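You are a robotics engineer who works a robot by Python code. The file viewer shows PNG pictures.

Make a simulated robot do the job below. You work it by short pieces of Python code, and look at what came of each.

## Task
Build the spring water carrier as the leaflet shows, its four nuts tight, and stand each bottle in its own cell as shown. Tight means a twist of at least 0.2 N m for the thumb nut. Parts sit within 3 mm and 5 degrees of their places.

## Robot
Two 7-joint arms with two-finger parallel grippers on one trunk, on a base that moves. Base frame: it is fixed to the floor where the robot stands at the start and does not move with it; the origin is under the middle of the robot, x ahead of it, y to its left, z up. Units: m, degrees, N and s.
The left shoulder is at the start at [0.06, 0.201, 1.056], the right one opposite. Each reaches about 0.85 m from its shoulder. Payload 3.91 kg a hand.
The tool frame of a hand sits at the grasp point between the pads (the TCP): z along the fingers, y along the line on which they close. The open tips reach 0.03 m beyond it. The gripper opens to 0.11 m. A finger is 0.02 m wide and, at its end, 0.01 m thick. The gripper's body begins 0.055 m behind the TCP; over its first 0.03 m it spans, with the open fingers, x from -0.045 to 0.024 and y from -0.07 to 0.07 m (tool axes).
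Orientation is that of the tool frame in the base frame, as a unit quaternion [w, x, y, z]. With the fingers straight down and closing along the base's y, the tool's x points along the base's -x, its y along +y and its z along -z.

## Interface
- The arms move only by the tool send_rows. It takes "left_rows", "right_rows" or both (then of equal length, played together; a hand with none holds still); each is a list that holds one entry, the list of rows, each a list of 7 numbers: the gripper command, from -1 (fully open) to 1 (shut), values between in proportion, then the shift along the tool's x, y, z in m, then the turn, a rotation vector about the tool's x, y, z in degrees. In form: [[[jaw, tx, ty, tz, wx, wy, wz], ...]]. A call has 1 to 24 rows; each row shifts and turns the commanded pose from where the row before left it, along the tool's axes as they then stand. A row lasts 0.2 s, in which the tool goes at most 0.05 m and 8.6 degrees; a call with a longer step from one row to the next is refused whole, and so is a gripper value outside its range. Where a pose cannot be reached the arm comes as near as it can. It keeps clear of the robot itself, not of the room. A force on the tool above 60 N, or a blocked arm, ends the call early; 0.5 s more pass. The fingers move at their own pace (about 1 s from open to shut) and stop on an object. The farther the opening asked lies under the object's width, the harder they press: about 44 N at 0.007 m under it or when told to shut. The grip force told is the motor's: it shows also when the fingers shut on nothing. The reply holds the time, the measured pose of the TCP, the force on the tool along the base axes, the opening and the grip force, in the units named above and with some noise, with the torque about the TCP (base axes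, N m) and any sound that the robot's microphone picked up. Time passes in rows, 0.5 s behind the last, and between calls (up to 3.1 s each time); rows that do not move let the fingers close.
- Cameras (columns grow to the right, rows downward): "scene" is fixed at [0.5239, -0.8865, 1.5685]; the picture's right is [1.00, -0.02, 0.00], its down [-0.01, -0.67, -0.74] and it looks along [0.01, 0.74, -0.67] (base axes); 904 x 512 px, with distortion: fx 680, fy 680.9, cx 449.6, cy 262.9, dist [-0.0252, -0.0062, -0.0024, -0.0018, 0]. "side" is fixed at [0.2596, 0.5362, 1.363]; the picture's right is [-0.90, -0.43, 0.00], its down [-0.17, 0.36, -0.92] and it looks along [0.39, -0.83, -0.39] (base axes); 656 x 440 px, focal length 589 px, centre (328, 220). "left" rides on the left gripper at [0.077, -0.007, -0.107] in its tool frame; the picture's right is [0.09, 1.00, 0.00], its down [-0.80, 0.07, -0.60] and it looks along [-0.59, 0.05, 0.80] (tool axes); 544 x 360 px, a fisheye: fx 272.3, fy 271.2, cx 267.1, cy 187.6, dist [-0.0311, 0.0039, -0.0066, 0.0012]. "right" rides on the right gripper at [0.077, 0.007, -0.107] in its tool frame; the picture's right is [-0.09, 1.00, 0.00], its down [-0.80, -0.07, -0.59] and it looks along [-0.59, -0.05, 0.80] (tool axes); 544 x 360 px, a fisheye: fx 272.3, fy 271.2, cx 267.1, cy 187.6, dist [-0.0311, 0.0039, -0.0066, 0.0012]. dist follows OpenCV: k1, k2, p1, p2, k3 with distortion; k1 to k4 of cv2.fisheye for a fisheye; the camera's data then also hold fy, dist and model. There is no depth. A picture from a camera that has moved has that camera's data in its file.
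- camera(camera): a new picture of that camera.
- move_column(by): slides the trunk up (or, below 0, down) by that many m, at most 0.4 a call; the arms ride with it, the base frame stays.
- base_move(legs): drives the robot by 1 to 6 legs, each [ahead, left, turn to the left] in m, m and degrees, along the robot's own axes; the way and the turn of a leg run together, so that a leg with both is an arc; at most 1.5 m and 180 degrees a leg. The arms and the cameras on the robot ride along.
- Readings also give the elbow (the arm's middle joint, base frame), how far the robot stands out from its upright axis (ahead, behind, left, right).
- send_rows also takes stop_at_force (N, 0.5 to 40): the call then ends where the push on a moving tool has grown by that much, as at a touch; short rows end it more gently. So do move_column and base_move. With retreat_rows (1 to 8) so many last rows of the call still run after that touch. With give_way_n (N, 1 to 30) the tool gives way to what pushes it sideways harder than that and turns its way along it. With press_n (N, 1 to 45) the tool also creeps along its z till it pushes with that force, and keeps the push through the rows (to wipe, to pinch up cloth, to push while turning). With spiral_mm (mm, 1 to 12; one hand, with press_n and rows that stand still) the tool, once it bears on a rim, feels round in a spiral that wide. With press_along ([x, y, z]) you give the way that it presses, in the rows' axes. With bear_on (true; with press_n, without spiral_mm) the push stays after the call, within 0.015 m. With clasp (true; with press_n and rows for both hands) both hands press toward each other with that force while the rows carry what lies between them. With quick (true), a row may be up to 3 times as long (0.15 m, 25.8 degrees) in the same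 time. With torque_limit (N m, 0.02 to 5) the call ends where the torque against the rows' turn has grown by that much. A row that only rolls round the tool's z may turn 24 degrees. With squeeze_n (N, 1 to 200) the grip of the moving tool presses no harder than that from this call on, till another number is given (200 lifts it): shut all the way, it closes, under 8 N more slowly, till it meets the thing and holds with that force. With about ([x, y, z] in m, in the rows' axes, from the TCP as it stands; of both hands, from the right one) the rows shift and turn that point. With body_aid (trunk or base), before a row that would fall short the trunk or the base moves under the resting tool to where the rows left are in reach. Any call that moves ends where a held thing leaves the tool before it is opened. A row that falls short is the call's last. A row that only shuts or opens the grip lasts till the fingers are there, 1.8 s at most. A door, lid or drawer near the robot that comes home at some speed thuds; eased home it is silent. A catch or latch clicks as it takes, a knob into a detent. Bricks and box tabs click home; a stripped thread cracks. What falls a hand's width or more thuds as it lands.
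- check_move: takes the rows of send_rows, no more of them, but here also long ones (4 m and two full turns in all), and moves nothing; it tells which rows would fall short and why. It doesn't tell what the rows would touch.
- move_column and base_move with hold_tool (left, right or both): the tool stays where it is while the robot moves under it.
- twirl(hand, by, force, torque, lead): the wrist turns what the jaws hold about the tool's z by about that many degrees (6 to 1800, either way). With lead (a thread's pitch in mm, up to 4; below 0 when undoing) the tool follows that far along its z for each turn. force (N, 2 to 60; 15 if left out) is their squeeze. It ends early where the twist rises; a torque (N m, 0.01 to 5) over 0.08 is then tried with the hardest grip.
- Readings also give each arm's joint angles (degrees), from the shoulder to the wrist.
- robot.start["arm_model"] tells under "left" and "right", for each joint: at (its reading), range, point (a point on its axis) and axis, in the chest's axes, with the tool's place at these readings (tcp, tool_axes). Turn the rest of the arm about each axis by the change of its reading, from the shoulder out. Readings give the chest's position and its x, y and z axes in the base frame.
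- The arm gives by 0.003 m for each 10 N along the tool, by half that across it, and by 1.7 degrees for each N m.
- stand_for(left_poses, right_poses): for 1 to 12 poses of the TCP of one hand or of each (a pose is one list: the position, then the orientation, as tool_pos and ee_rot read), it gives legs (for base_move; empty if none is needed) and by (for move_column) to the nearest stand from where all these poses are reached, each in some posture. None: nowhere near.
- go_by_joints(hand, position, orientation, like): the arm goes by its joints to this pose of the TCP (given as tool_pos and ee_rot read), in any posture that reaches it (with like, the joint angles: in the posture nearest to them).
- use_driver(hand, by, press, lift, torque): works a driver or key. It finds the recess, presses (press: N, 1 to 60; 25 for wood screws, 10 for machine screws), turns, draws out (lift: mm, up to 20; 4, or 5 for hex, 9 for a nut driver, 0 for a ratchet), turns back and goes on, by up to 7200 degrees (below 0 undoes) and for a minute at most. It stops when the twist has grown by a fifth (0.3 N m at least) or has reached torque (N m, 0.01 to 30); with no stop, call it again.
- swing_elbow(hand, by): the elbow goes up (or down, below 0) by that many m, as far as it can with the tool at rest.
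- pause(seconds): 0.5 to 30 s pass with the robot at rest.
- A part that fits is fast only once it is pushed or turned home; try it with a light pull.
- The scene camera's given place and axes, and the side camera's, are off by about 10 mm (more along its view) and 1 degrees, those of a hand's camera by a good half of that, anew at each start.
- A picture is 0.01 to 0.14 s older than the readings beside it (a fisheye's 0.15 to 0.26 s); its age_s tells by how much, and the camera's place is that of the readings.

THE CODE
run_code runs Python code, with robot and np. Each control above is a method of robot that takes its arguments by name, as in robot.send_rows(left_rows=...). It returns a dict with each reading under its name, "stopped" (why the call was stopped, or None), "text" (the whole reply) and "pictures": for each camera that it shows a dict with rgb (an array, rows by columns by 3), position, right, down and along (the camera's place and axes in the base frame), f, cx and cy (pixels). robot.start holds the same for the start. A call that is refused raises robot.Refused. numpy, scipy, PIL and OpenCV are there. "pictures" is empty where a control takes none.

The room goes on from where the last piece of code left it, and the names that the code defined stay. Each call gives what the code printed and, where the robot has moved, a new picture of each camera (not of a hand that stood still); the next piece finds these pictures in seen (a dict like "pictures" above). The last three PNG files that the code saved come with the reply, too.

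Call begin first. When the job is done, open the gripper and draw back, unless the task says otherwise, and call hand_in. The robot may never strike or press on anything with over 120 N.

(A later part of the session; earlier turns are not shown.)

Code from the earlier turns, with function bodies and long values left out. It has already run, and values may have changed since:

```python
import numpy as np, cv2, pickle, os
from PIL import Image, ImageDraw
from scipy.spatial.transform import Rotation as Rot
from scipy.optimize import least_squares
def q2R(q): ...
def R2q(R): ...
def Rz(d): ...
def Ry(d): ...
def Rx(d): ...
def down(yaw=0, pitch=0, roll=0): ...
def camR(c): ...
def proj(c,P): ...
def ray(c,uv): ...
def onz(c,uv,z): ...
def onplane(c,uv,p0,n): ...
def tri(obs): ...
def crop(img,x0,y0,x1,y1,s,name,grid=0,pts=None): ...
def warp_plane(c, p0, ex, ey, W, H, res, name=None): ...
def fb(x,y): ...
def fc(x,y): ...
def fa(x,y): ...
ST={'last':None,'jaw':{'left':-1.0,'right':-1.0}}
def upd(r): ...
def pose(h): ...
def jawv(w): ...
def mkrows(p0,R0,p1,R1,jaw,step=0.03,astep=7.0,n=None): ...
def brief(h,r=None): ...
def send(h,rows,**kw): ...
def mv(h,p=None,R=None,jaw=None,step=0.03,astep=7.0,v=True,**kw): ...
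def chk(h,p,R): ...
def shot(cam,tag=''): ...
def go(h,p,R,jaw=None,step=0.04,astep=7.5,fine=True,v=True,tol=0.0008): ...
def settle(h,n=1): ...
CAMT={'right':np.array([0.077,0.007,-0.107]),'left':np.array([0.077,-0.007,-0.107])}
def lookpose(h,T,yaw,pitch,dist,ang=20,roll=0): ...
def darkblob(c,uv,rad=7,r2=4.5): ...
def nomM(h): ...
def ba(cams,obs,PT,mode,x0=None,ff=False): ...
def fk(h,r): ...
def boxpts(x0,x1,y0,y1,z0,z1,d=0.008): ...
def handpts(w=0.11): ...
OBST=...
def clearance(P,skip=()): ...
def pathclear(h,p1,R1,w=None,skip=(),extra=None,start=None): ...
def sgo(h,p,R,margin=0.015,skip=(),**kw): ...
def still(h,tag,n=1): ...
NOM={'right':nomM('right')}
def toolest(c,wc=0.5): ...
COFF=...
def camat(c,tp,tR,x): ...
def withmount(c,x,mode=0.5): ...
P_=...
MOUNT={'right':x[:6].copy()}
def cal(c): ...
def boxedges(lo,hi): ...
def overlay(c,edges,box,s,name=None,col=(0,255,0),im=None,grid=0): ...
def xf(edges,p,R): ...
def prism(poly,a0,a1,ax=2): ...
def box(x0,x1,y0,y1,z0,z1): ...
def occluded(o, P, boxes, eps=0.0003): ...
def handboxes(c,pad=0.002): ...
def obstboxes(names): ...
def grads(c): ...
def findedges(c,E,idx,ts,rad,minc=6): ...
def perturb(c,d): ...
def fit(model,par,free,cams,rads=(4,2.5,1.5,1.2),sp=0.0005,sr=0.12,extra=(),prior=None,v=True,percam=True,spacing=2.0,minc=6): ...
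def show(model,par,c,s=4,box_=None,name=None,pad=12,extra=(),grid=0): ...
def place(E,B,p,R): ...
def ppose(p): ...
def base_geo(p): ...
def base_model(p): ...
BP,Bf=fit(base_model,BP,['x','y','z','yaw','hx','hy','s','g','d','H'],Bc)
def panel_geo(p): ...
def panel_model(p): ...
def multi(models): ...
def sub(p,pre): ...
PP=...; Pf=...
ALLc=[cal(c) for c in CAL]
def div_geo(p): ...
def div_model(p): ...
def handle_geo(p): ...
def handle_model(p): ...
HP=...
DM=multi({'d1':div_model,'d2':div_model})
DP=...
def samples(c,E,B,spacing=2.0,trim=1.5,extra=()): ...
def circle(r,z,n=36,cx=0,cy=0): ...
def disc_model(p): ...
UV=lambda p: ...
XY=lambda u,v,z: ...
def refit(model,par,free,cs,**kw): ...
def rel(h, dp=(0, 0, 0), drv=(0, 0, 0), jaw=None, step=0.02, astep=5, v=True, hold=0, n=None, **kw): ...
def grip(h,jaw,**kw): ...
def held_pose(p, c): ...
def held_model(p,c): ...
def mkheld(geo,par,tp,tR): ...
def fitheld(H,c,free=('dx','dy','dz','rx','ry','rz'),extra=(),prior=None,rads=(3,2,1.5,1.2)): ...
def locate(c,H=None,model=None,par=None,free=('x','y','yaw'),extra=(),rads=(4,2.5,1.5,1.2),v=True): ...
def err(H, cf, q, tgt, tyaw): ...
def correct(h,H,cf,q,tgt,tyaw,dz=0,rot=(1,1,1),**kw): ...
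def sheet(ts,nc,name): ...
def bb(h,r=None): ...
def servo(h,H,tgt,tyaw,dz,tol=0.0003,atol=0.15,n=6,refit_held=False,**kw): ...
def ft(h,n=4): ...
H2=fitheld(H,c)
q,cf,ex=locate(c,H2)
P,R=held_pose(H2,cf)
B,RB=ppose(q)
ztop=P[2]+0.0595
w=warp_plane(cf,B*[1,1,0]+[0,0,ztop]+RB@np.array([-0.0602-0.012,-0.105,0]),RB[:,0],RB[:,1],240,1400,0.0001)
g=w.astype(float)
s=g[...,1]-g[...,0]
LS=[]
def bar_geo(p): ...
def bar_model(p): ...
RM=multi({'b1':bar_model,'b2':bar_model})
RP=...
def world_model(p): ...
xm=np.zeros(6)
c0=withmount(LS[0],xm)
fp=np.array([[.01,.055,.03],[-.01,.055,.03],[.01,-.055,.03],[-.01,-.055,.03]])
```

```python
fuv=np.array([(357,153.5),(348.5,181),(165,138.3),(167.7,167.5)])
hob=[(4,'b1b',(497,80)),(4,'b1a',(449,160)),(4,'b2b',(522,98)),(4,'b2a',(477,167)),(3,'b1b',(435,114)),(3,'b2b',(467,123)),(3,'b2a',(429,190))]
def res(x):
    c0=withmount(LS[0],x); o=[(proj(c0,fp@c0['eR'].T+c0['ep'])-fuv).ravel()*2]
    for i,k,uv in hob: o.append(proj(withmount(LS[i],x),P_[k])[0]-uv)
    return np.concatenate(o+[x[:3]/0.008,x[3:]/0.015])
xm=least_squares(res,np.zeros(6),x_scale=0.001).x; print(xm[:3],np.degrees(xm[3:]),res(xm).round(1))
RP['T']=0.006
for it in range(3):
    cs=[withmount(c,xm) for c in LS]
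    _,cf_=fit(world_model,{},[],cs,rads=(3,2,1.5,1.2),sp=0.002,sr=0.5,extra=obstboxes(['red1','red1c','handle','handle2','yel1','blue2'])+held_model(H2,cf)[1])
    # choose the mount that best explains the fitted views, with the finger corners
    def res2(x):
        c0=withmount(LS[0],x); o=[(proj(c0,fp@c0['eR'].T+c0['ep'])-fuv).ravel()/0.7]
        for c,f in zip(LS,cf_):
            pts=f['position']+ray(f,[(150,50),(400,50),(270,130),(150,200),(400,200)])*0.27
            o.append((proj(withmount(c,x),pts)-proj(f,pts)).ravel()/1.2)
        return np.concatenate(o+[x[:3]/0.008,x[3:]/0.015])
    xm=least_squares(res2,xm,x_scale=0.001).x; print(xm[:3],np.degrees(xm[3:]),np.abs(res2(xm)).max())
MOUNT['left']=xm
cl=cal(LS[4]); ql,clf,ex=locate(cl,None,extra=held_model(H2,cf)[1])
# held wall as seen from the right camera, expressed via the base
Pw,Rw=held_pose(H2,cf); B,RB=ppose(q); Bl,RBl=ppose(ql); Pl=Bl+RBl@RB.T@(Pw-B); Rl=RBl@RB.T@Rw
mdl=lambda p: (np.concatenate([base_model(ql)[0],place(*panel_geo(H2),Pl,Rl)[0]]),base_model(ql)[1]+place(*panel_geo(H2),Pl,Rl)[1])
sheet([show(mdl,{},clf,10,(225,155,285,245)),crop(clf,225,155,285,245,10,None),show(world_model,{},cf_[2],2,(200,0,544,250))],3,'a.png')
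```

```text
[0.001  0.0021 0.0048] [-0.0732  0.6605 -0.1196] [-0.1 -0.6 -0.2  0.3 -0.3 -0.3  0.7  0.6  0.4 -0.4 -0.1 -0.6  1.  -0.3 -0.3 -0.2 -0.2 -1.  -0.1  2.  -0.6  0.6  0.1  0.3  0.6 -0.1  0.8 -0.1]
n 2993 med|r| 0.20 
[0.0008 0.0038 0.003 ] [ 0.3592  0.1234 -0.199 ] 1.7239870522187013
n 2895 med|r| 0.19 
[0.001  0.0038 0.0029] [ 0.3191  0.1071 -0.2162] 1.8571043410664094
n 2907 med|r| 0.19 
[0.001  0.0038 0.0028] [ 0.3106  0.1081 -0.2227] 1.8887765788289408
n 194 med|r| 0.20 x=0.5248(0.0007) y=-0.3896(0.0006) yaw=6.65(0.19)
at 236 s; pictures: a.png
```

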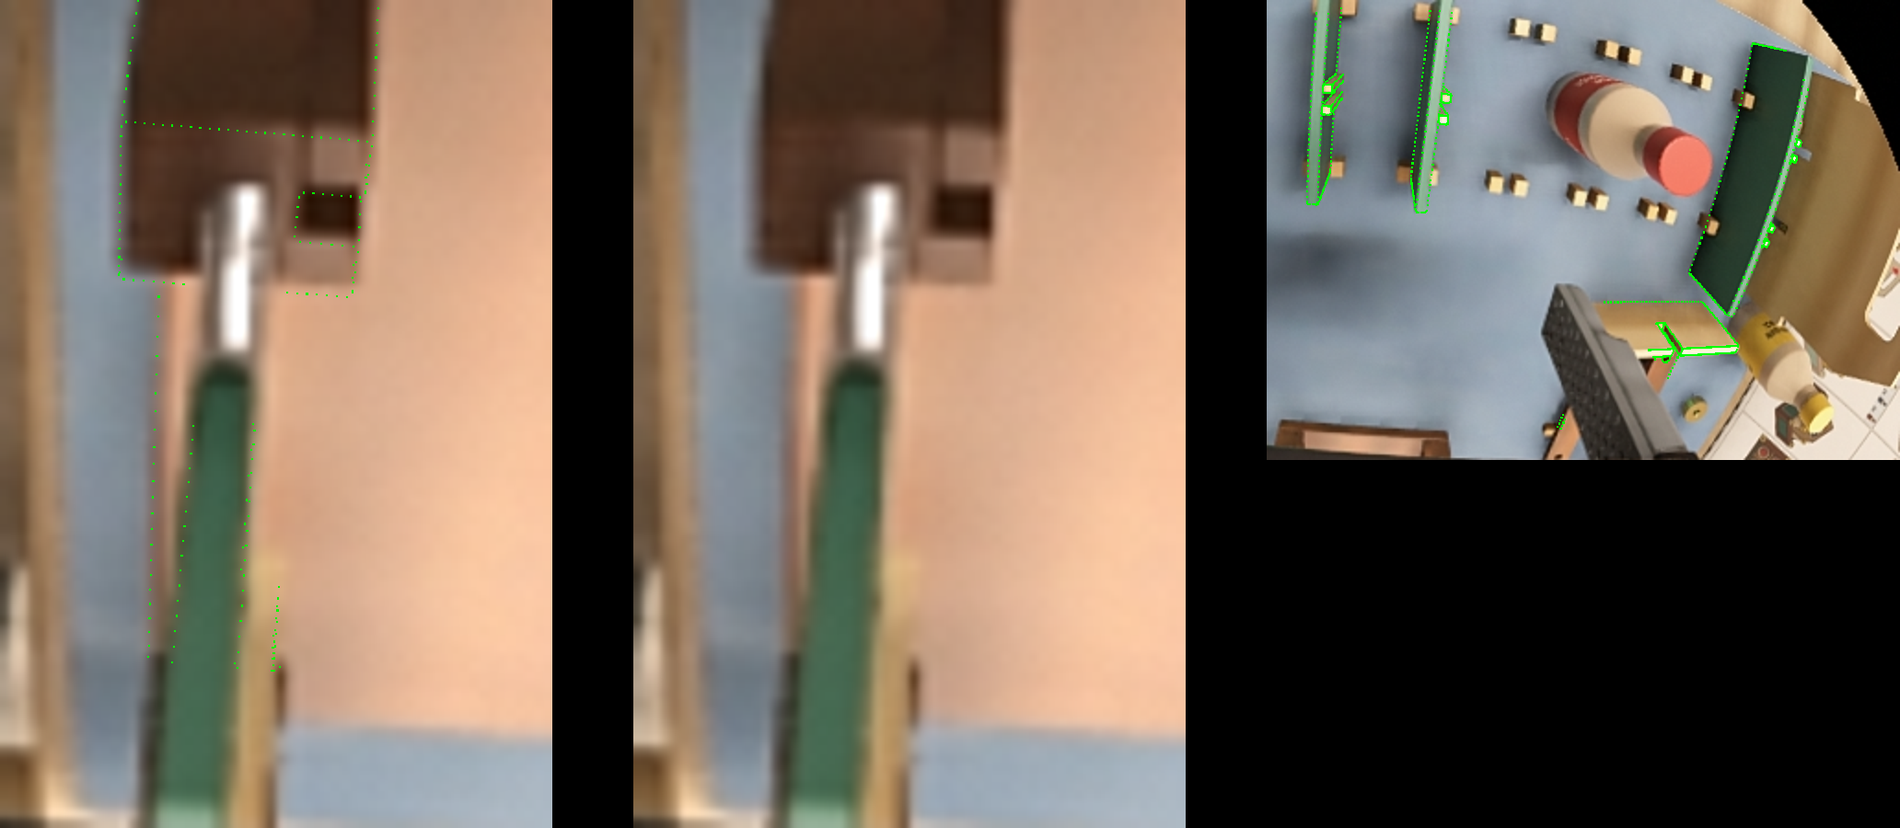

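```python
rel('right',(0,-0.0006,0),hold=3,n=2); F,T=ft('right',2)
c=cal(still('right','h1')); q,cf,ex=locate(c,H2); e=err(H2,cf,q,(-0.0602,0,0),0)
```

```text
right uvz=[ 0.4131 -0.4598  1.0163] ypr=[97.1,0.2,-0.3] Fuvz=[-0.3, -0.5, -0.7] T=[-0.02, 0.06, -0.02] w=0.0047 gf=44.0
F [-0.36 -0.09 -0.59] T [-0.009  0.051 -0.055] z 1.0163
n 334 med|r| 0.19 x=0.5247(0.0006) y=-0.3874(0.0006) yaw=6.88(0.14)
err mm [ 0.07 -0.72 60.55] deg [ 0.27 -0.    0.01]
at 239 s; pictures: scene, side
```

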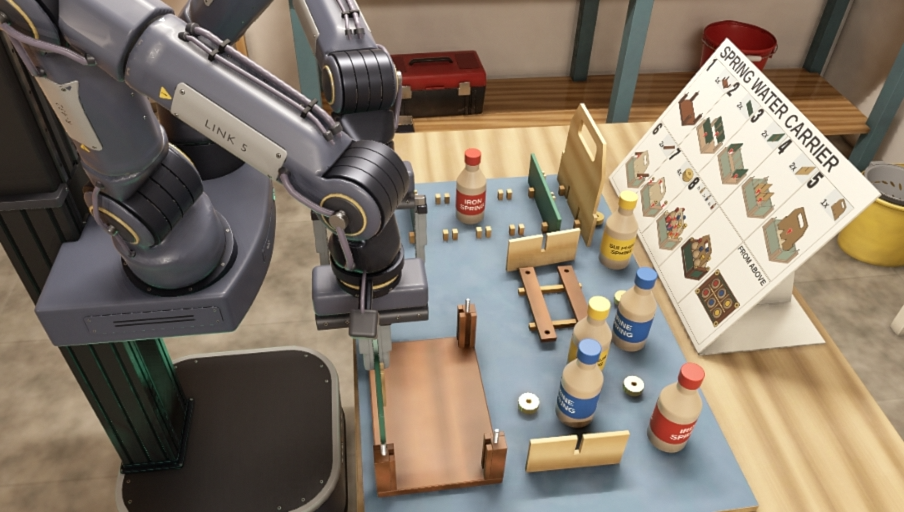

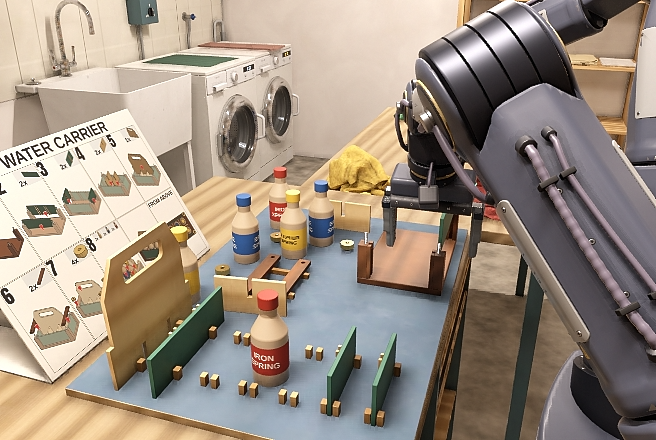

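```python
H=H2
r=rel('right',(0,0,-0.02),step=0.003,stop_at_force=5,hold=2)
c=cal(still('right','h1')); q,cf,ex=locate(c,H); e=err(H,cf,q,(-0.0602,0,0),0)
if not r['stopped']:
    r=rel('right',(0,0,-e[0][2]-0.002),step=0.003,stop_at_force=5,hold=2)
    c=cal(still('right','h1')); q,cf,ex=locate(c,H); e=err(H,cf,q,(-0.0602,0,0),0)
cl=cal(still('left','obs'))
sheet([crop(c,60,0,400,250,2.7,None),crop(cl,200,100,420,250,4,None)],2,'a.png')
```

```text
right uvz=[ 0.4126 -0.4595  0.9963] ypr=[97.1,0.2,-0.3] Fuvz=[-0.1, 0.2, -0.7] T=[0.01, 0.03, -0.01] w=0.0047 gf=43.8
n 272 med|r| 0.20 x=0.5248(0.0005) y=-0.3875(0.0005) yaw=6.83(0.14)
err mm [ 0.03 -1.18 40.66] deg [ 0.29 -0.01  0.07]
right uvz=[ 0.4122 -0.4584  0.959 ] ypr=[97.2,-0.2,-0.2] Fuvz=[-0.6, 0.3, -0.5] T=[-0.1, 0.01, -0.01] w=0.0047 gf=43.7 STOP:stopped in row 16 (right hand): the force on the tool changed by as much as was asked; the commanded pose now 
n 296 med|r| 0.21 x=0.5236(0.0005) y=-0.3874(0.0005) yaw=6.98(0.15)
err mm [ 0.36 -0.91  2.85] deg [-0.1   0.06 -0.03]
at 246 s; pictures: scene, right, side, a.png
```

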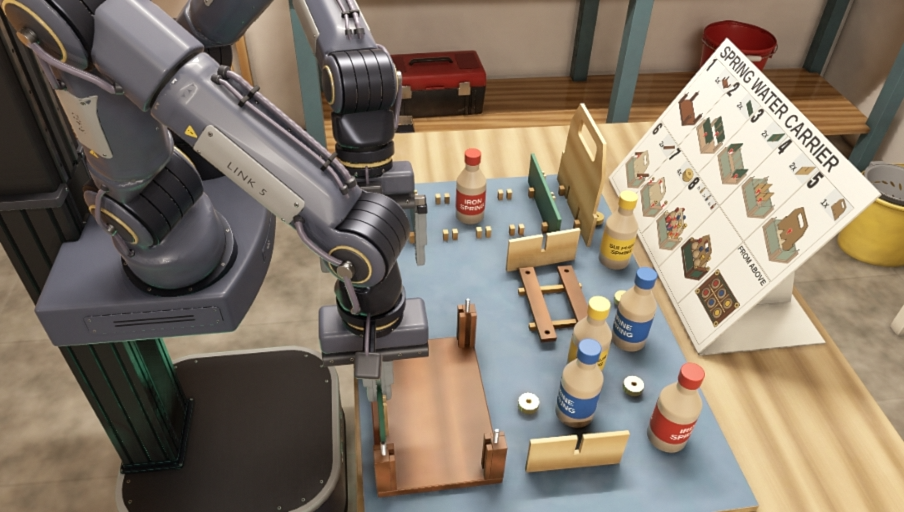

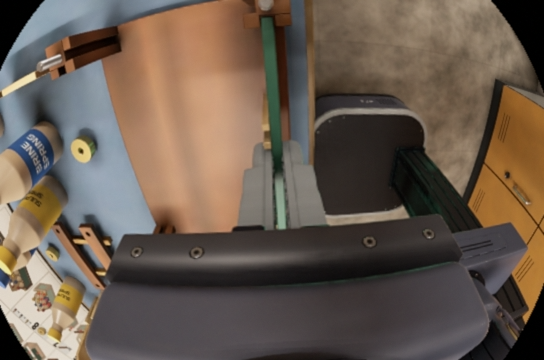

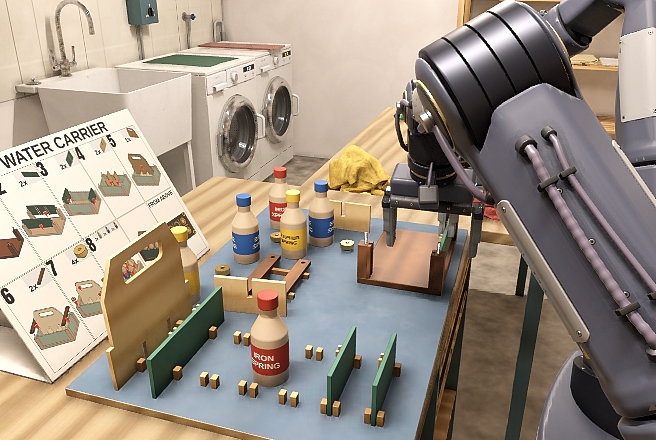

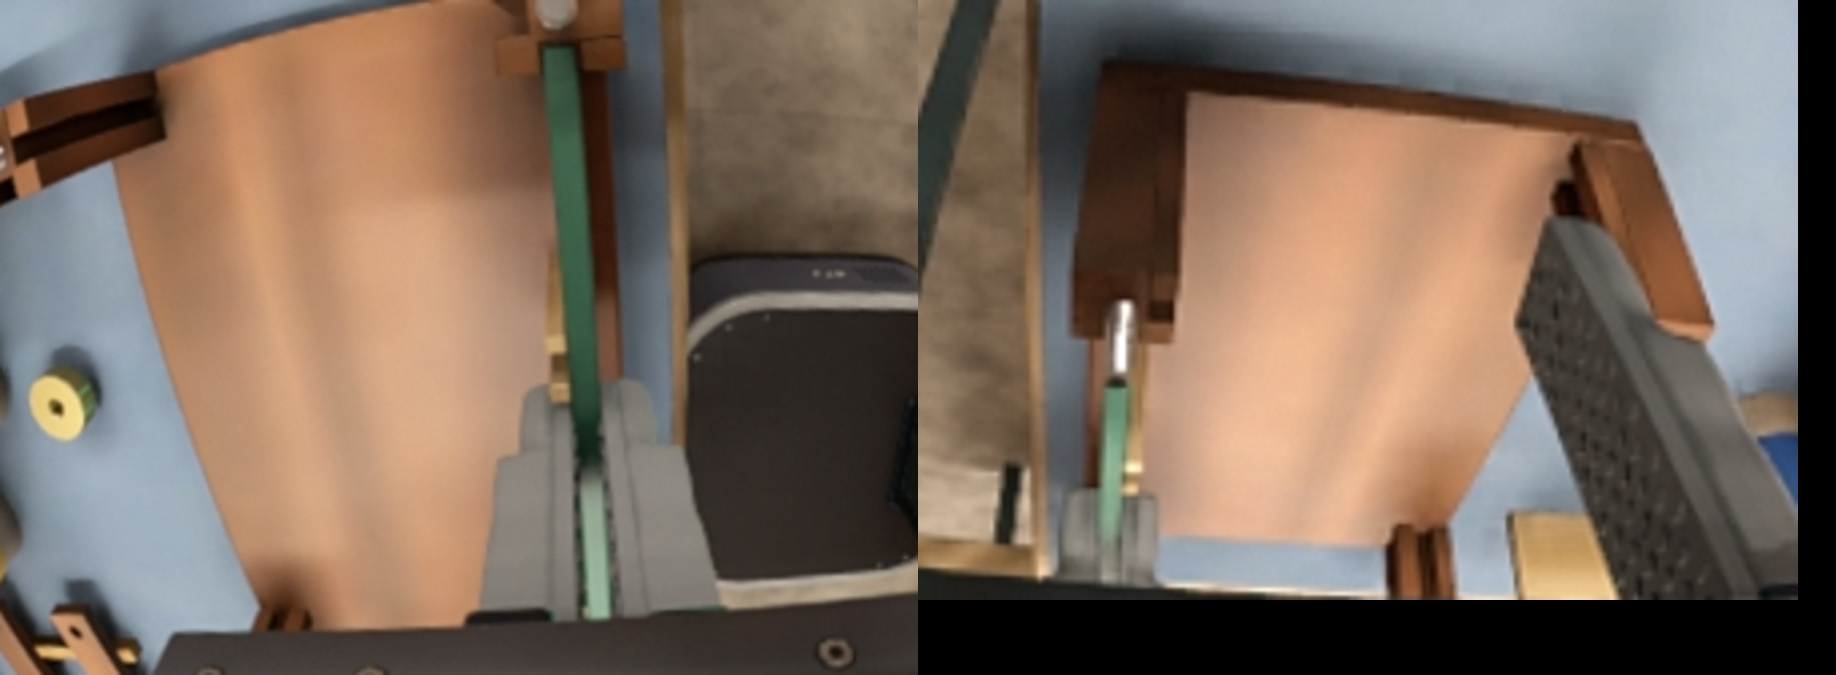

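```python
r=rel('right',(0,0,-0.002),step=0.001,hold=3); ft('right',1)
r=rel('right',(0,0,0.0015),step=0.001,hold=1)
grip('right',jawv(0.025))
rel('right',(0,0,0.06),step=0.015,hold=2)
c=cal(still('right','after'))
BP0=dict(BP); BP.update(z=0.8838,H=0.0605)
def asm_geo(p):
    E,B=base_geo(p); E=[np.array(e,float) for e in E]; B=[(lo,hi,np.zeros(3),np.eye(3)) for lo,hi in B]
    for n,(geo,par,pos,yw) in p.get('_parts',{}).items():
        e,b=place(*geo(par),np.array(pos)+[p.get('x.'+n,0),p.get('y.'+n,0),p.get('z.'+n,0)],Rz(yw+p.get('yaw.'+n,0))@Ry(p.get('ry.'+n,0))); E+=list(e); B+=b
    return np.array(E),B
def asm_model(p):
    E,B=asm_geo(p); P,R=ppose(p); return E@R.T+P,[(lo,hi,P+R@t,R@r) for lo,hi,t,r in B]
LP={**sub(PP,'la'),'T':.0054,'H':.06,'L':.1848,'rt':0.0,'ry':0}; SP={**LP,'L':.1088,'nr':1}
BP['_parts']={'w1':(panel_geo,LP,(-0.0602,0,0),0)}
q,(cf,)=fit(asm_model,{**BP,'x.w1':0,'z.w1':0},['x','y','yaw','x.w1','z.w1'],[c],rads=(3,2,1.5,1.2))
show(asm_model,q,cf,3,(60,0,400,250),'a.png')
sgo('left',XY(0.45,-0.15,1.08),down(-83,5)); sgo('left',XY(0.60,0.10,1.10),down(-83,20))
```

```text
right uvz=[ 0.4121 -0.4582  0.959 ] ypr=[97.2,-0.2,-0.2] Fuvz=[-0.7, 1.5, 5.4] T=[-0.01, 0.0, -0.05] w=0.0047 gf=43.9
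F [-0.81  2.28  5.51] T [-0.027  0.024  0.   ] z 0.959
right uvz=[ 0.4121 -0.4583  0.959 ] ypr=[97.2,-0.2,-0.2] Fuvz=[-0.8, 1.8, 2.9] T=[-0.03, 0.04, -0.06] w=0.0047 gf=43.5
right uvz=[ 0.4135 -0.4588  0.9587] ypr=[97.2,-0.1,-0.2] Fuvz=[-0.1, 0.4, 1.1] T=[0.01, 0.02, -0.02] w=0.0247 gf=0.1
right uvz=[ 0.4138 -0.4587  1.0169] ypr=[97.2,-0.1,-0.2] Fuvz=[-0.2, 0.1, 0.2] T=[0.01, -0.01, 0.01] w=0.0247 gf=0.1
n 582 med|r| 0.20 x=0.5251(0.0005) y=-0.3871(0.0005) yaw=7.04(0.13) x.w1=0.0001(0.0001) z.w1=-0.0001(0.0008)
left p=[ 0.4644 -0.0942  1.08  ] ypr=[-83.0,4.9,0.0] F=[-0.2, 0.4, -0.2] T=[-0.03, 0.0, 0.03] w=0.1099 gf=0.0
left p=[0.5826 0.1727 1.099 ] ypr=[-83.0,20.4,-0.3] F=[-0.7, -0.5, 0.1] T=[0.01, -0.03, -0.02] w=0.1099 gf=0.0
at 256 s; pictures: scene, right, left, side, a.png
```

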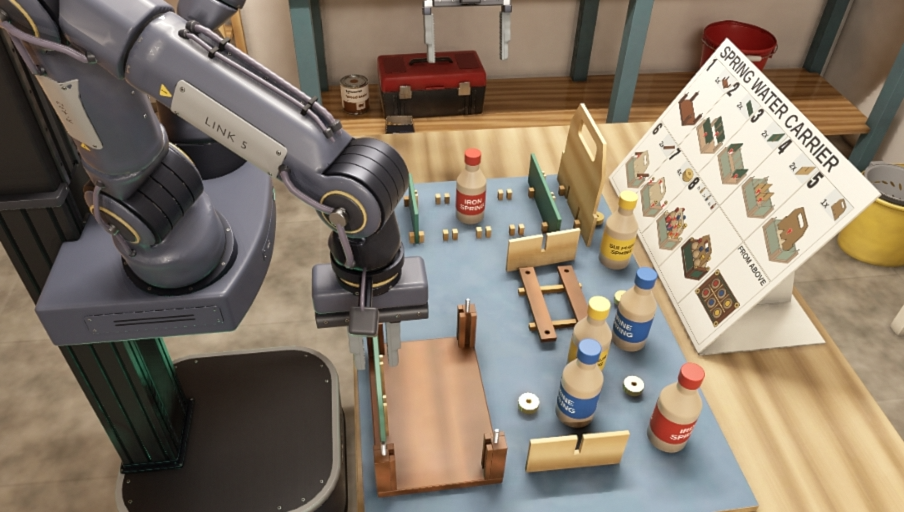

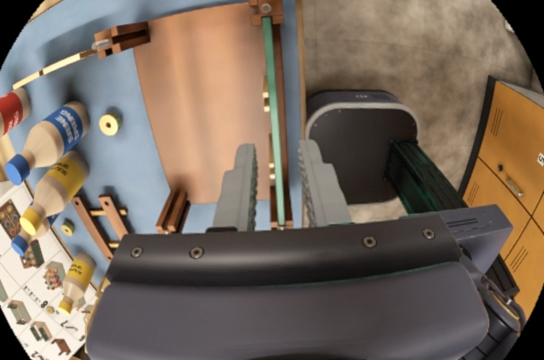

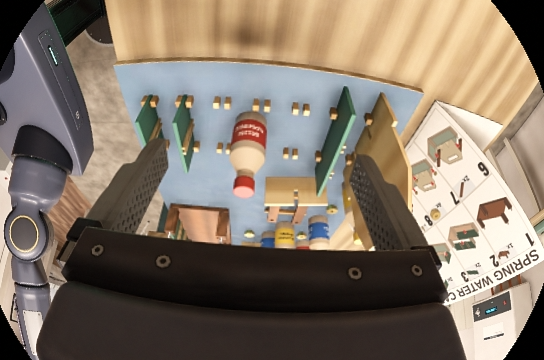

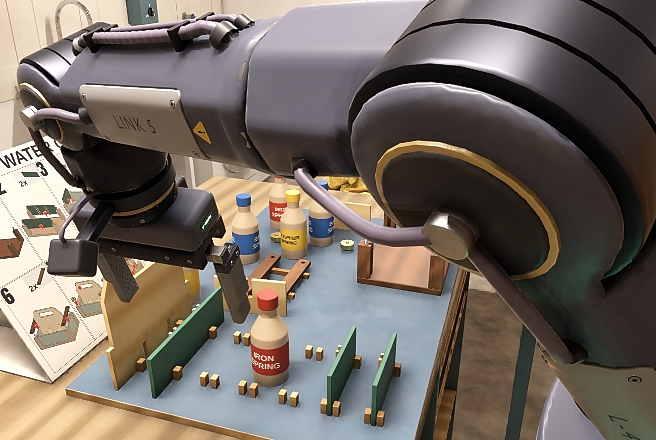

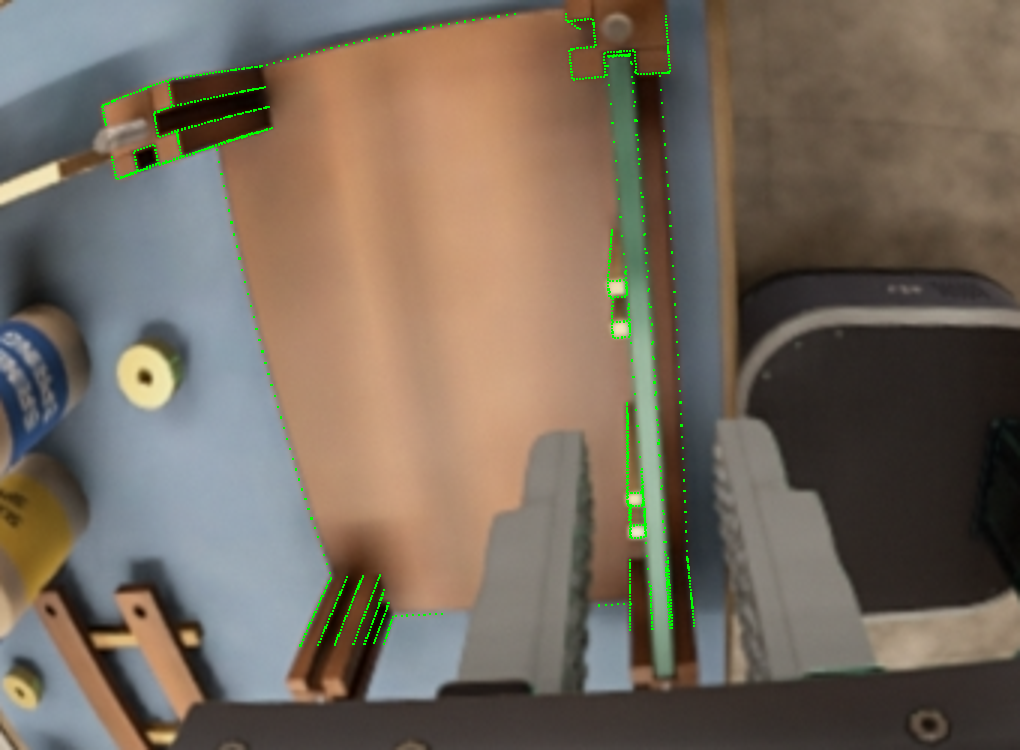

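```python
Rl=down(-83,50); G=XY(0.7065,0.012,0.935); back=-Rl[:,2]
for p in (G+back*0.09+[0,0,0.03],G+back*0.055,G): print(clearance(p+handpts(0.03)@Rl.T,skip=('lb',)),chk('left',p,Rl))
sgo('left',XY(0.68,0.11,1.04),down(-83,45),jaw=jawv(0.03))
sgo('left',G+back*0.06,Rl,margin=0.008)
cl=cal(still('left','pre'))
lbm=lambda p: panel_model(p)
LB={**sub(PP,'lb'),'L':.1848}
HP.update(T=0.0055,x=0.7637)
_,(clf,)=fit(lambda p:(np.concatenate([panel_model(LB)[0],handle_model(HP)[0]]),panel_model(LB)[1]+handle_model(HP)[1]),{},[],[cl],rads=(3,2,1.5),sp=0.001,sr=0.2)
print(UV(cl['ep']),UV(clf['ep']),UV(G+back*0.06))
show(lambda p:(np.concatenate([panel_model(LB)[0],handle_model(HP)[0]]),panel_model(LB)[1]+handle_model(HP)[1]),{},clf,4,(150,50,450,250),'a.png')
```

```text
(0.0499, 'handle2') every row is in reach
(0.0285, 'handle2') every row is in reach
(0.016, 'handle') every row is in reach
left p=[0.6613 0.1912 1.0394] ypr=[-83.0,44.6,0.1] F=[-0.6, 0.7, 0.4] T=[-0.02, 0.0, 0.01] w=0.0297 gf=0.1
left p=[0.6945 0.1434 0.9723] ypr=[-83.3,50.2,0.2] F=[-0.5, -0.1, 0.5] T=[0.01, 0.01, -0.01] w=0.0297 gf=0.1
n 450 med|r| 0.31 
[0.7066 0.0579 0.9726] [0.7066 0.0566 0.9732] [0.7065 0.058  0.9736]
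at 261 s; pictures: scene, left, side, a.png
```

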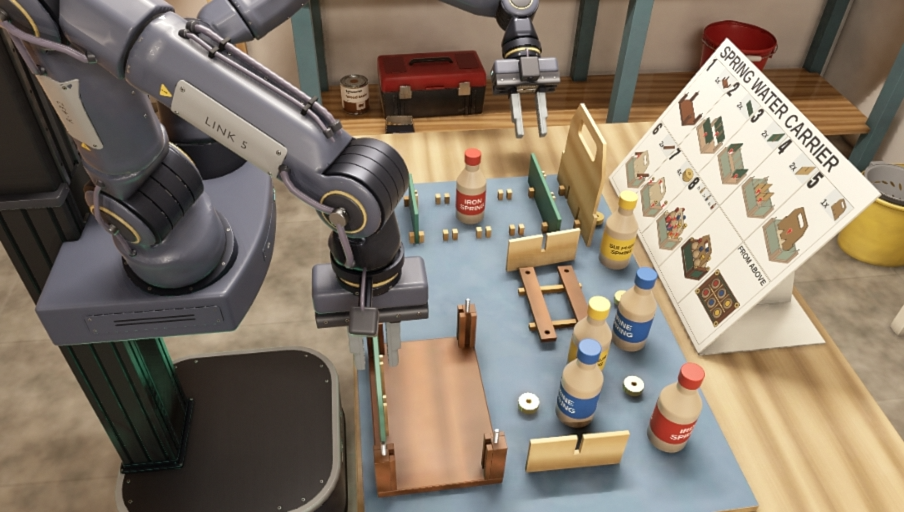

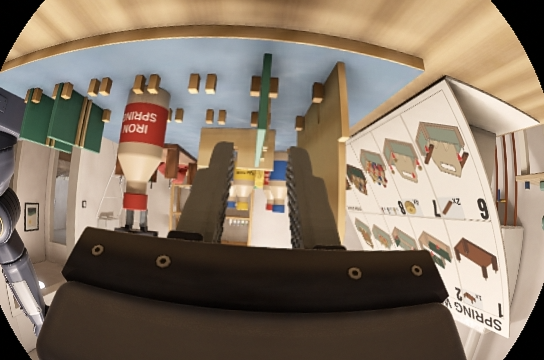

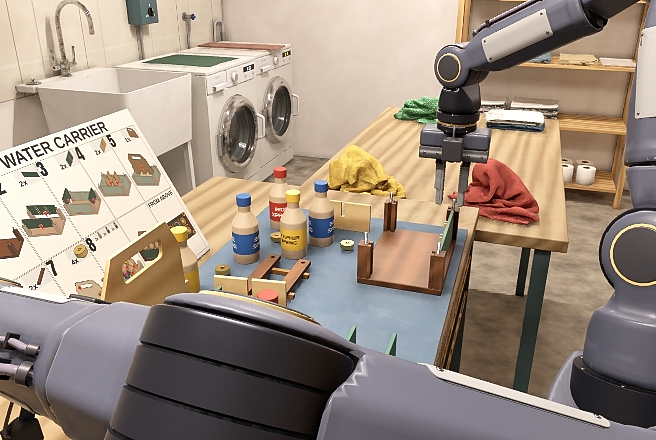

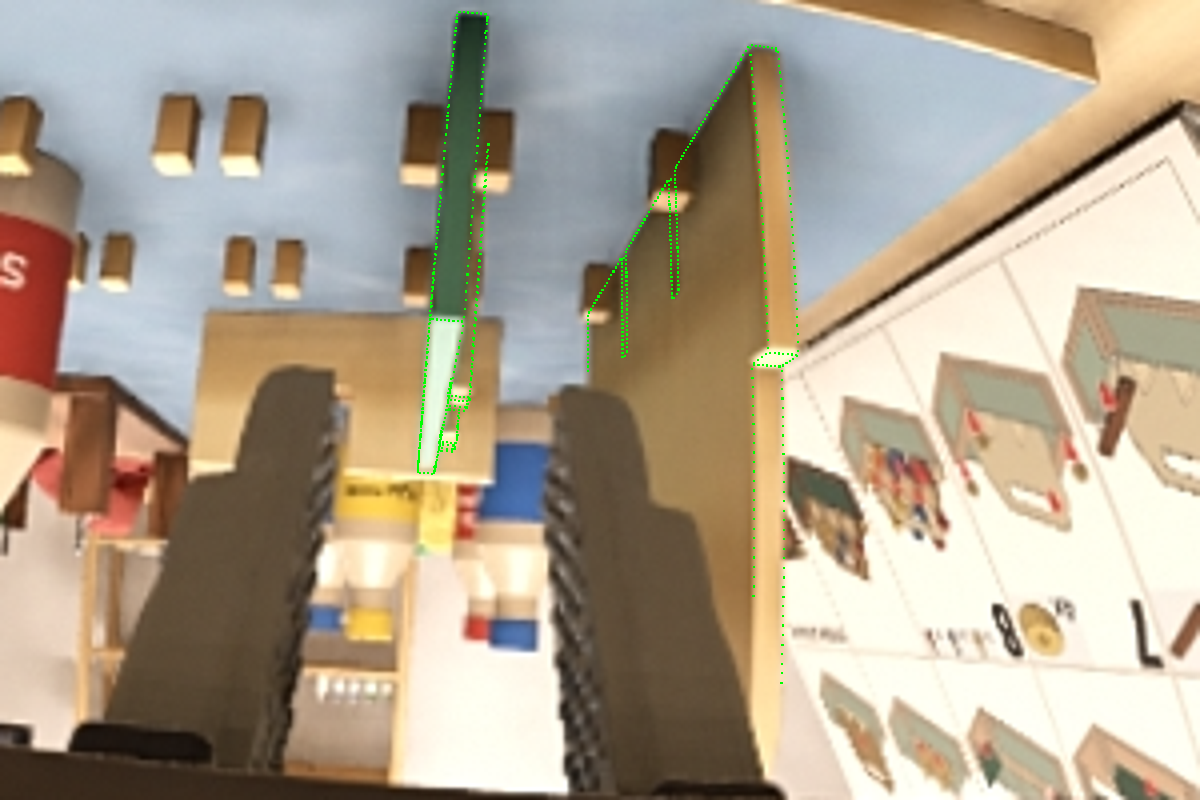

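```python
rv=Rot.from_matrix(Rl@clf['eR'].T).as_rotvec(degrees=True); print(rv)
r=rel('left',UV(G-clf['ep']),UV(rv)*0.5,step=0.008,stop_at_force=4,hold=2)
assert not r['stopped']
grip('left',1.0)
cl=cal(still('left','g')); print(bb('left'))
HL=mkheld(panel_geo,{**LB,'T':.0054,'ry':0},cl['ep'],cl['eR'])
r=rel('left',(0,0,0.024),step=0.006,stop_at_force=8,hold=1); assert not r['stopped']
r=rel('left',(-0.054,0,0),step=0.01,stop_at_force=5,hold=2)
cl=cal(still('left','g'))
def peg_model(p):
    E=[];B=[]
    for i in p['ids']:
        for sv in(-1,1):
            for su in(-1,1):
                u=p['u0']+0.054*i; v=p['v0']+sv*p['dv']; b=box(u+su*p['g']/2,u+su*(p['g']/2+p['a']),v-p['b']/2,v+p['b']/2,0.872,0.872+p['h']); B.append(b); E+=boxedges(*b)
    return place(E,B,np.zeros(3),Rz(7))
PG=dict(u0=.4365,v0=-.0747,dv=.05,g=.007,a=.008,b=.01,h=.016,ids=(2,3))
PG,_=fit(peg_model,PG,['u0','v0','dv','g','a','b','h'],[Pf[i] for i in(1,3,4,5,7,9,10,11)],rads=(2,1.5,1.2),extra=obstboxes(['red1','red1c']))
PG['ids']=(2,3,4,5)
HL=fitheld(HL,cl,prior={'dx':0.001,'ry':0.4})
ex=[(lo-0.001,hi+0.001,p,R) for lo,hi,p,R in held_model(HL,cl)[1]]+obstboxes(['red1','red1c'])
_,(clf,)=fit(peg_model,PG,[],[cl],rads=(3,2,1.5,1.2),extra=ex,sp=0.001,sr=0.2)
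P,R=held_pose(HL,clf); print(UV(P),Rot.from_matrix(R@Rz(7).T).as_rotvec(degrees=True),PG['u0']+.216)
sheet([show(peg_model,PG,clf,5,(190,40,370,190),extra=ex),show(held_model,HL,clf,5,(190,40,370,190))],2,'a.png')
```

```text
[ 0.1944  0.2872 -0.002 ]
left uvz=[0.706  0.0138 0.9352] ypr=[-83.2,50.1,0.2] Fuvz=[0.0, -0.2, -0.1] T=[-0.04, 0.0, 0.01] w=0.0297 gf=0.2
left uvz=[0.7063 0.0139 0.9355] ypr=[-83.0,50.2,0.1] Fuvz=[-0.2, -0.0, -0.1] T=[-0.04, -0.05, 0.01] w=0.0051 gf=43.8
left uvz=[0.7063 0.0139 0.9355] ypr=[-83.0,50.2,0.1] Fuvz=[0.1, -0.1, -0.4] T=[0.02, 0.04, 0.02] w=0.0051 gf=43.8
left uvz=[0.7063 0.0151 0.9608] ypr=[-83.2,50.1,0.2] Fuvz=[0.1, 0.1, -0.4] T=[0.01, 0.04, -0.02] w=0.005 gf=43.9
left uvz=[0.6528 0.0149 0.96  ] ypr=[-83.2,50.1,0.2] Fuvz=[0.3, 0.4, -0.4] T=[0.02, 0.03, 0.06] w=0.005 gf=44.1
n 560 med|r| 0.16 u0=0.4366(0.0003) v0=-0.0746(0.0003) dv=0.0480(0.0001) g=0.0072(0.0002) a=0.0079(0.0002) b=0.0096(0.0002) h=0.0154(0.0004)
n 145 med|r| 0.41 dx=-0.0006(0.0002) dy=-0.0002(0.0009) dz=-0.0004(0.0003) rx=0.27(0.28) ry=-0.12(0.24) rz=-0.03(0.12)
n 348 med|r| 0.31 
[ 0.6524 -0.0736  0.8967] [ 0.2317 -0.1151 -0.1541] 0.6525838369170204
at 270 s; pictures: scene, left, side, a.png
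```

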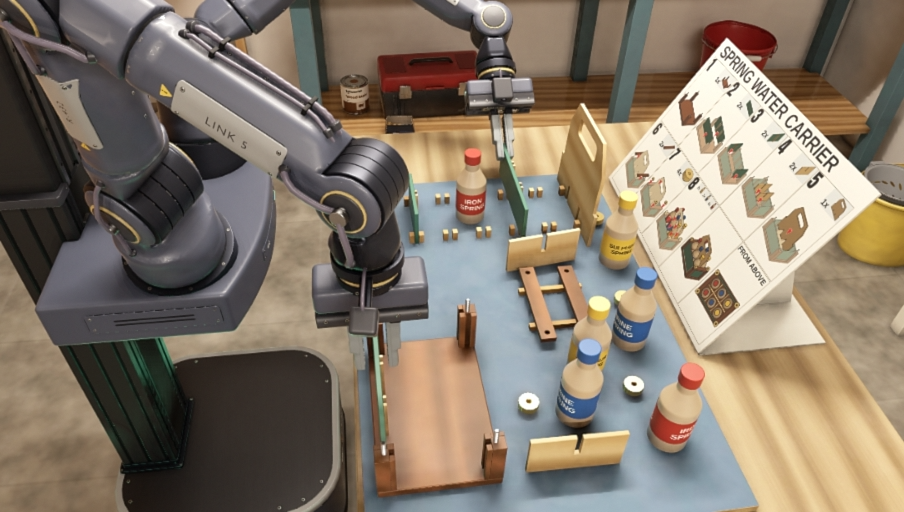

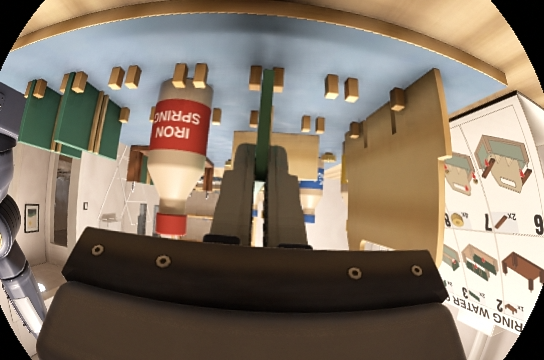

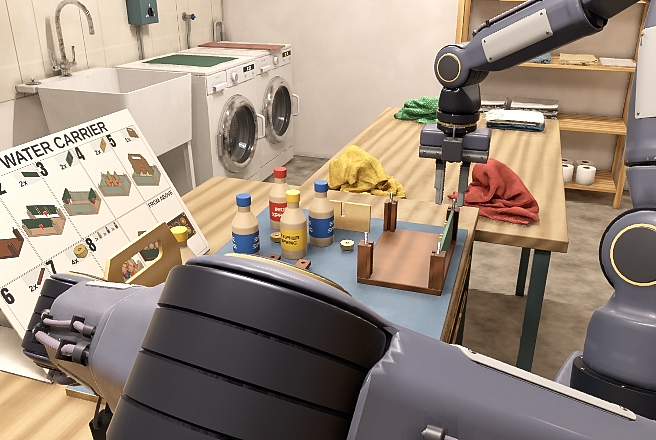

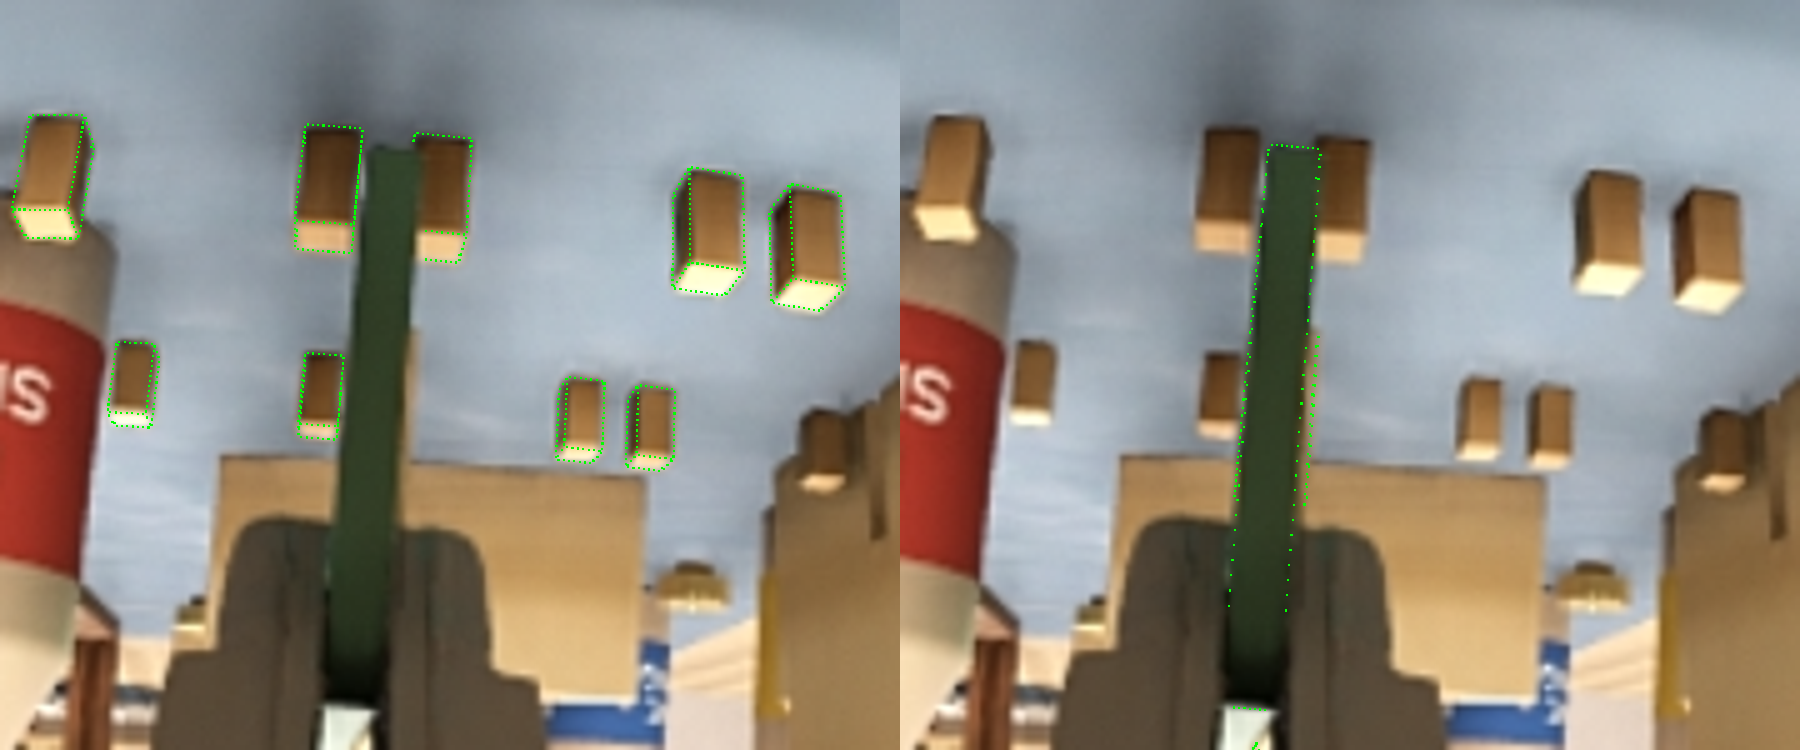

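```python
r=rel('left',(0.0002,-0.001,-0.027),step=0.003,stop_at_force=2.5,hold=2)
cl=cal(still('left','g')); _,(clf,)=fit(peg_model,PG,[],[cl],rads=(3,2,1.5,1.2),extra=[(lo-0.001,hi+0.001,p,R) for lo,hi,p,R in held_model(HL,cl)[1]]+obstboxes(['red1','red1c']),sp=0.001,sr=0.2)
P,R=held_pose(HL,clf); print(UV(P),Rot.from_matrix(R@Rz(7).T).as_rotvec(degrees=True))
if P[2]<0.8745:
    grip('left',jawv(0.03))
    rel('left',UV(back*0.07),step=0.012,hold=1)
    sgo('left',XY(0.55,0.20,1.10),down(-83,25))
```

```text
left uvz=[0.6526 0.0121 0.9353] ypr=[-83.1,50.1,-0.0] Fuvz=[0.6, 0.9, -0.1] T=[0.03, 0.03, -0.01] w=0.005 gf=44.2 STOP:stopped in row 11 (left hand): the force on the tool changed by as much as was asked; the commanded pose now l
n 340 med|r| 0.30 
[ 0.6528 -0.0752  0.8727] [ 0.1894 -0.0816 -0.1799]
left uvz=[0.6528 0.0125 0.9357] ypr=[-83.2,50.2,0.1] Fuvz=[-0.1, -0.2, -0.1] T=[-0.04, -0.01, 0.02] w=0.03 gf=0.1
left uvz=[0.6537 0.0656 0.9803] ypr=[-83.0,50.2,0.1] Fuvz=[-0.3, 0.8, 0.4] T=[0.01, -0.0, 0.04] w=0.03 gf=0.1
left p=[0.5203 0.266  1.1014] ypr=[-82.8,25.1,0.1] F=[0.1, 0.8, -0.5] T=[0.02, -0.01, 0.01] w=0.03 gf=0.1
at 278 s; pictures: scene, left, side
```

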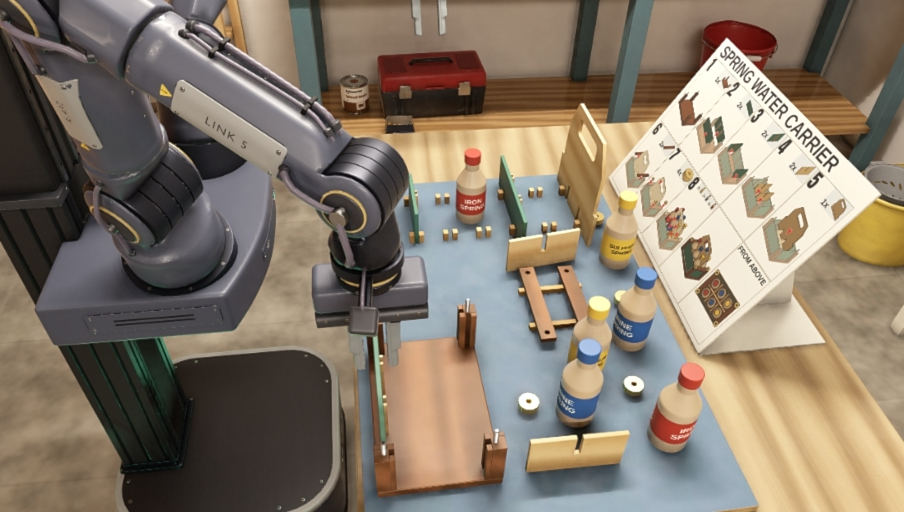

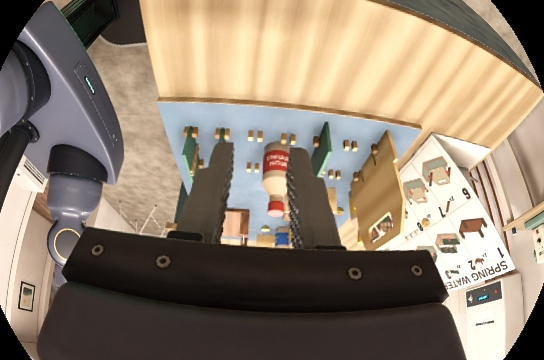

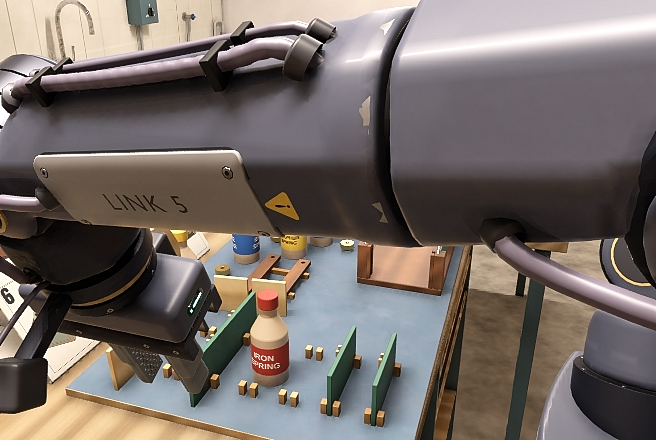

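```python
OBST['lb']=(*XY(0.6546,-0.075,0)[:2],7,0.005,0.0925,0.9325)
rel('right',(0,0,0.05),step=0.025,jaw=jawv(0.03))
sgo('right',XY(0.6526,-0.085,1.06),down(97,0))
sgo('right',XY(0.6526,-0.085,0.985),down(97,0))
c=cal(still('right','pre'))
LB={**LP,'x':XY(0.6526,-0.075,0)[0],'y':XY(0.6526,-0.075,0)[1],'z':0.872,'yaw':7.0}
LB,(cf,)=fit(panel_model,LB,['x','y','yaw'],[c],rads=(3,2,1.5,1.2))
def rel_to(h,cf,p,R,gain=0.6,**kw):
    rv=Rot.from_matrix(R@cf['eR'].T).as_rotvec(degrees=True); d=UV(np.asarray(p)-cf['ep']); print('   move',(d*1000).round(1),rv.round(2))
    rv=np.where(abs(rv)>0.6,rv,np.where(abs(rv)>0.2,rv*gain,0)); return rel(h,d,UV(rv),**kw)
Pp,Rp=ppose(LB); G=Pp+Rp@[0,-0.0095,0.0745]; GR=down(LB['yaw']+90)
r=rel_to('right',cf,G,GR,step=0.01,stop_at_force=5,hold=2); assert not r['stopped']
c=cal(still('right','pre')); LB,(cf,)=fit(panel_model,LB,['x','y','yaw'],[c],rads=(2,1.5,1.2),prior={'x':.0007,'y':.0007,'yaw':.1})
H=mkheld(panel_geo,LB,cf['ep'],cf['eR']); print(H['_t'])
grip('right',1.0)
r=rel('right',(0,0,0.03),step=0.006,stop_at_force=10,hold=1); assert not r['stopped']
rel('right',(0,0,0.115),step=0.025)
go('right',XY(0.50,-0.28,1.10),down(97,0),step=0.03)
go('right',XY(0.50,-0.33,1.10),down(7,0),astep=6)
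go('right',XY(0.52,-0.40,1.10),down(-83,0),astep=6)
go('right',XY(0.5336,-0.4497+0.0095,1.052),down(-83,0),step=0.02)
c=cal(still('right','h1'))
def fitheld(H,c,free=('dx','dy','dz','rx','ry','rz'),extra=(),prior=None,rads=(3,2,1.5,1.2)):
    pr={'dx':0.0006,'dy':0.002,'dz':0.0005,'rx':0.2,'ry':0.1,'rz':0.6}; pr.update(prior or {})
    q,_=fit(held_model,H,list(free),c if isinstance(c,list) else [c],rads=rads,percam=False,prior=pr,extra=extra,spacing=1.5); return q
H=fitheld(H,c); q,cf,ex=locate(c,H,model=asm_model); e=err(H,cf,q,(0.0602,0,0),180)
a=show(asm_model,q,cf,3,(60,0,350,250),extra=ex); b=show(held_model,H,cf,6,(210,0,330,130)); sheet([a,b],2,'a.png')
```

```text
right uvz=[ 0.4133 -0.4591  1.0673] ypr=[97.2,-0.1,-0.1] Fuvz=[-0.1, 0.4, 1.6] T=[0.03, -0.02, -0.02] w=0.0296 gf=0.0
right p=[ 0.6588 -0.0055  1.0605] ypr=[97.2,-0.2,-0.1] F=[-0.2, 0.1, -0.4] T=[0.02, 0.02, 0.02] w=0.0296 gf=0.0
right p=[ 0.6571 -0.0045  0.9845] ypr=[96.8,0.2,-0.1] F=[1.1, -0.3, 0.0] T=[0.03, 0.01, 0.03] w=0.0296 gf=0.2
n 156 med|r| 0.30 x=0.6564(0.0005) y=0.0048(0.0006) yaw=6.88(0.16)
   move [  0.7  -1.4 -37.8] [-0.15 -0.03 -0.01]
right uvz=[ 0.6522 -0.0868  0.9466] ypr=[96.8,0.2,0.1] Fuvz=[-0.3, -0.0, 0.2] T=[0.0, 0.0, 0.02] w=0.0296 gf=0.1
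n 158 med|r| 0.29 x=0.6564(0.0004) y=0.0045(0.0004) yaw=6.91(0.08)
[-0.01    0.0006  0.0756]
right uvz=[ 0.6535 -0.0854  0.9489] ypr=[96.9,0.2,0.2] Fuvz=[-0.0, 0.1, 0.2] T=[-0.02, 0.01, -0.01] w=0.0048 gf=44.1
right uvz=[ 0.6538 -0.0862  0.9777] ypr=[96.9,0.2,0.2] Fuvz=[0.1, -0.4, -1.2] T=[-0.02, 0.01, 0.01] w=0.0047 gf=43.3
right uvz=[ 0.6527 -0.0853  1.0915] ypr=[96.8,0.3,-0.0] Fuvz=[0.1, 0.2, -0.5] T=[-0.0, -0.03, 0.0] w=0.0047 gf=44.3
right p=[ 0.5308 -0.2195  1.1026] ypr=[96.8,-0.2,0.0] F=[-0.4, 0.2, -0.8] T=[0.04, 0.02, 0.04] w=0.0047 gf=43.3
right p=[ 0.536  -0.2639  1.0981] ypr=[7.2,-0.2,-0.1] F=[-0.7, -0.1, -0.5] T=[0.01, 0.01, -0.01] w=0.0047 gf=44.3
right p=[ 0.5656 -0.3351  1.1013] ypr=[-83.2,-0.2,0.6] F=[0.2, 0.1, -0.8] T=[-0.04, 0.0, -0.03] w=0.0047 gf=44.3
right p=[ 0.5827 -0.3709  1.0504] ypr=[-83.2,0.2,-0.3] F=[0.6, 1.0, 0.5] T=[-0.03, 0.0, 0.01] w=0.0047 gf=43.7
n 106 med|r| 0.33 dx=0.0001(0.0001) dy=-0.0007(0.0002) dz=-0.0003(0.0004) rx=0.02(0.20) ry=0.01(0.10) rz=0.11(0.16)
n 502 med|r| 0.30 x=0.5247(0.0006) y=-0.3897(0.0006) yaw=6.91(0.14)
err mm [-1.18  1.24 91.47] deg [-0.06  0.27  0.07]
at 306 s; pictures: scene, right, side, a.png
```

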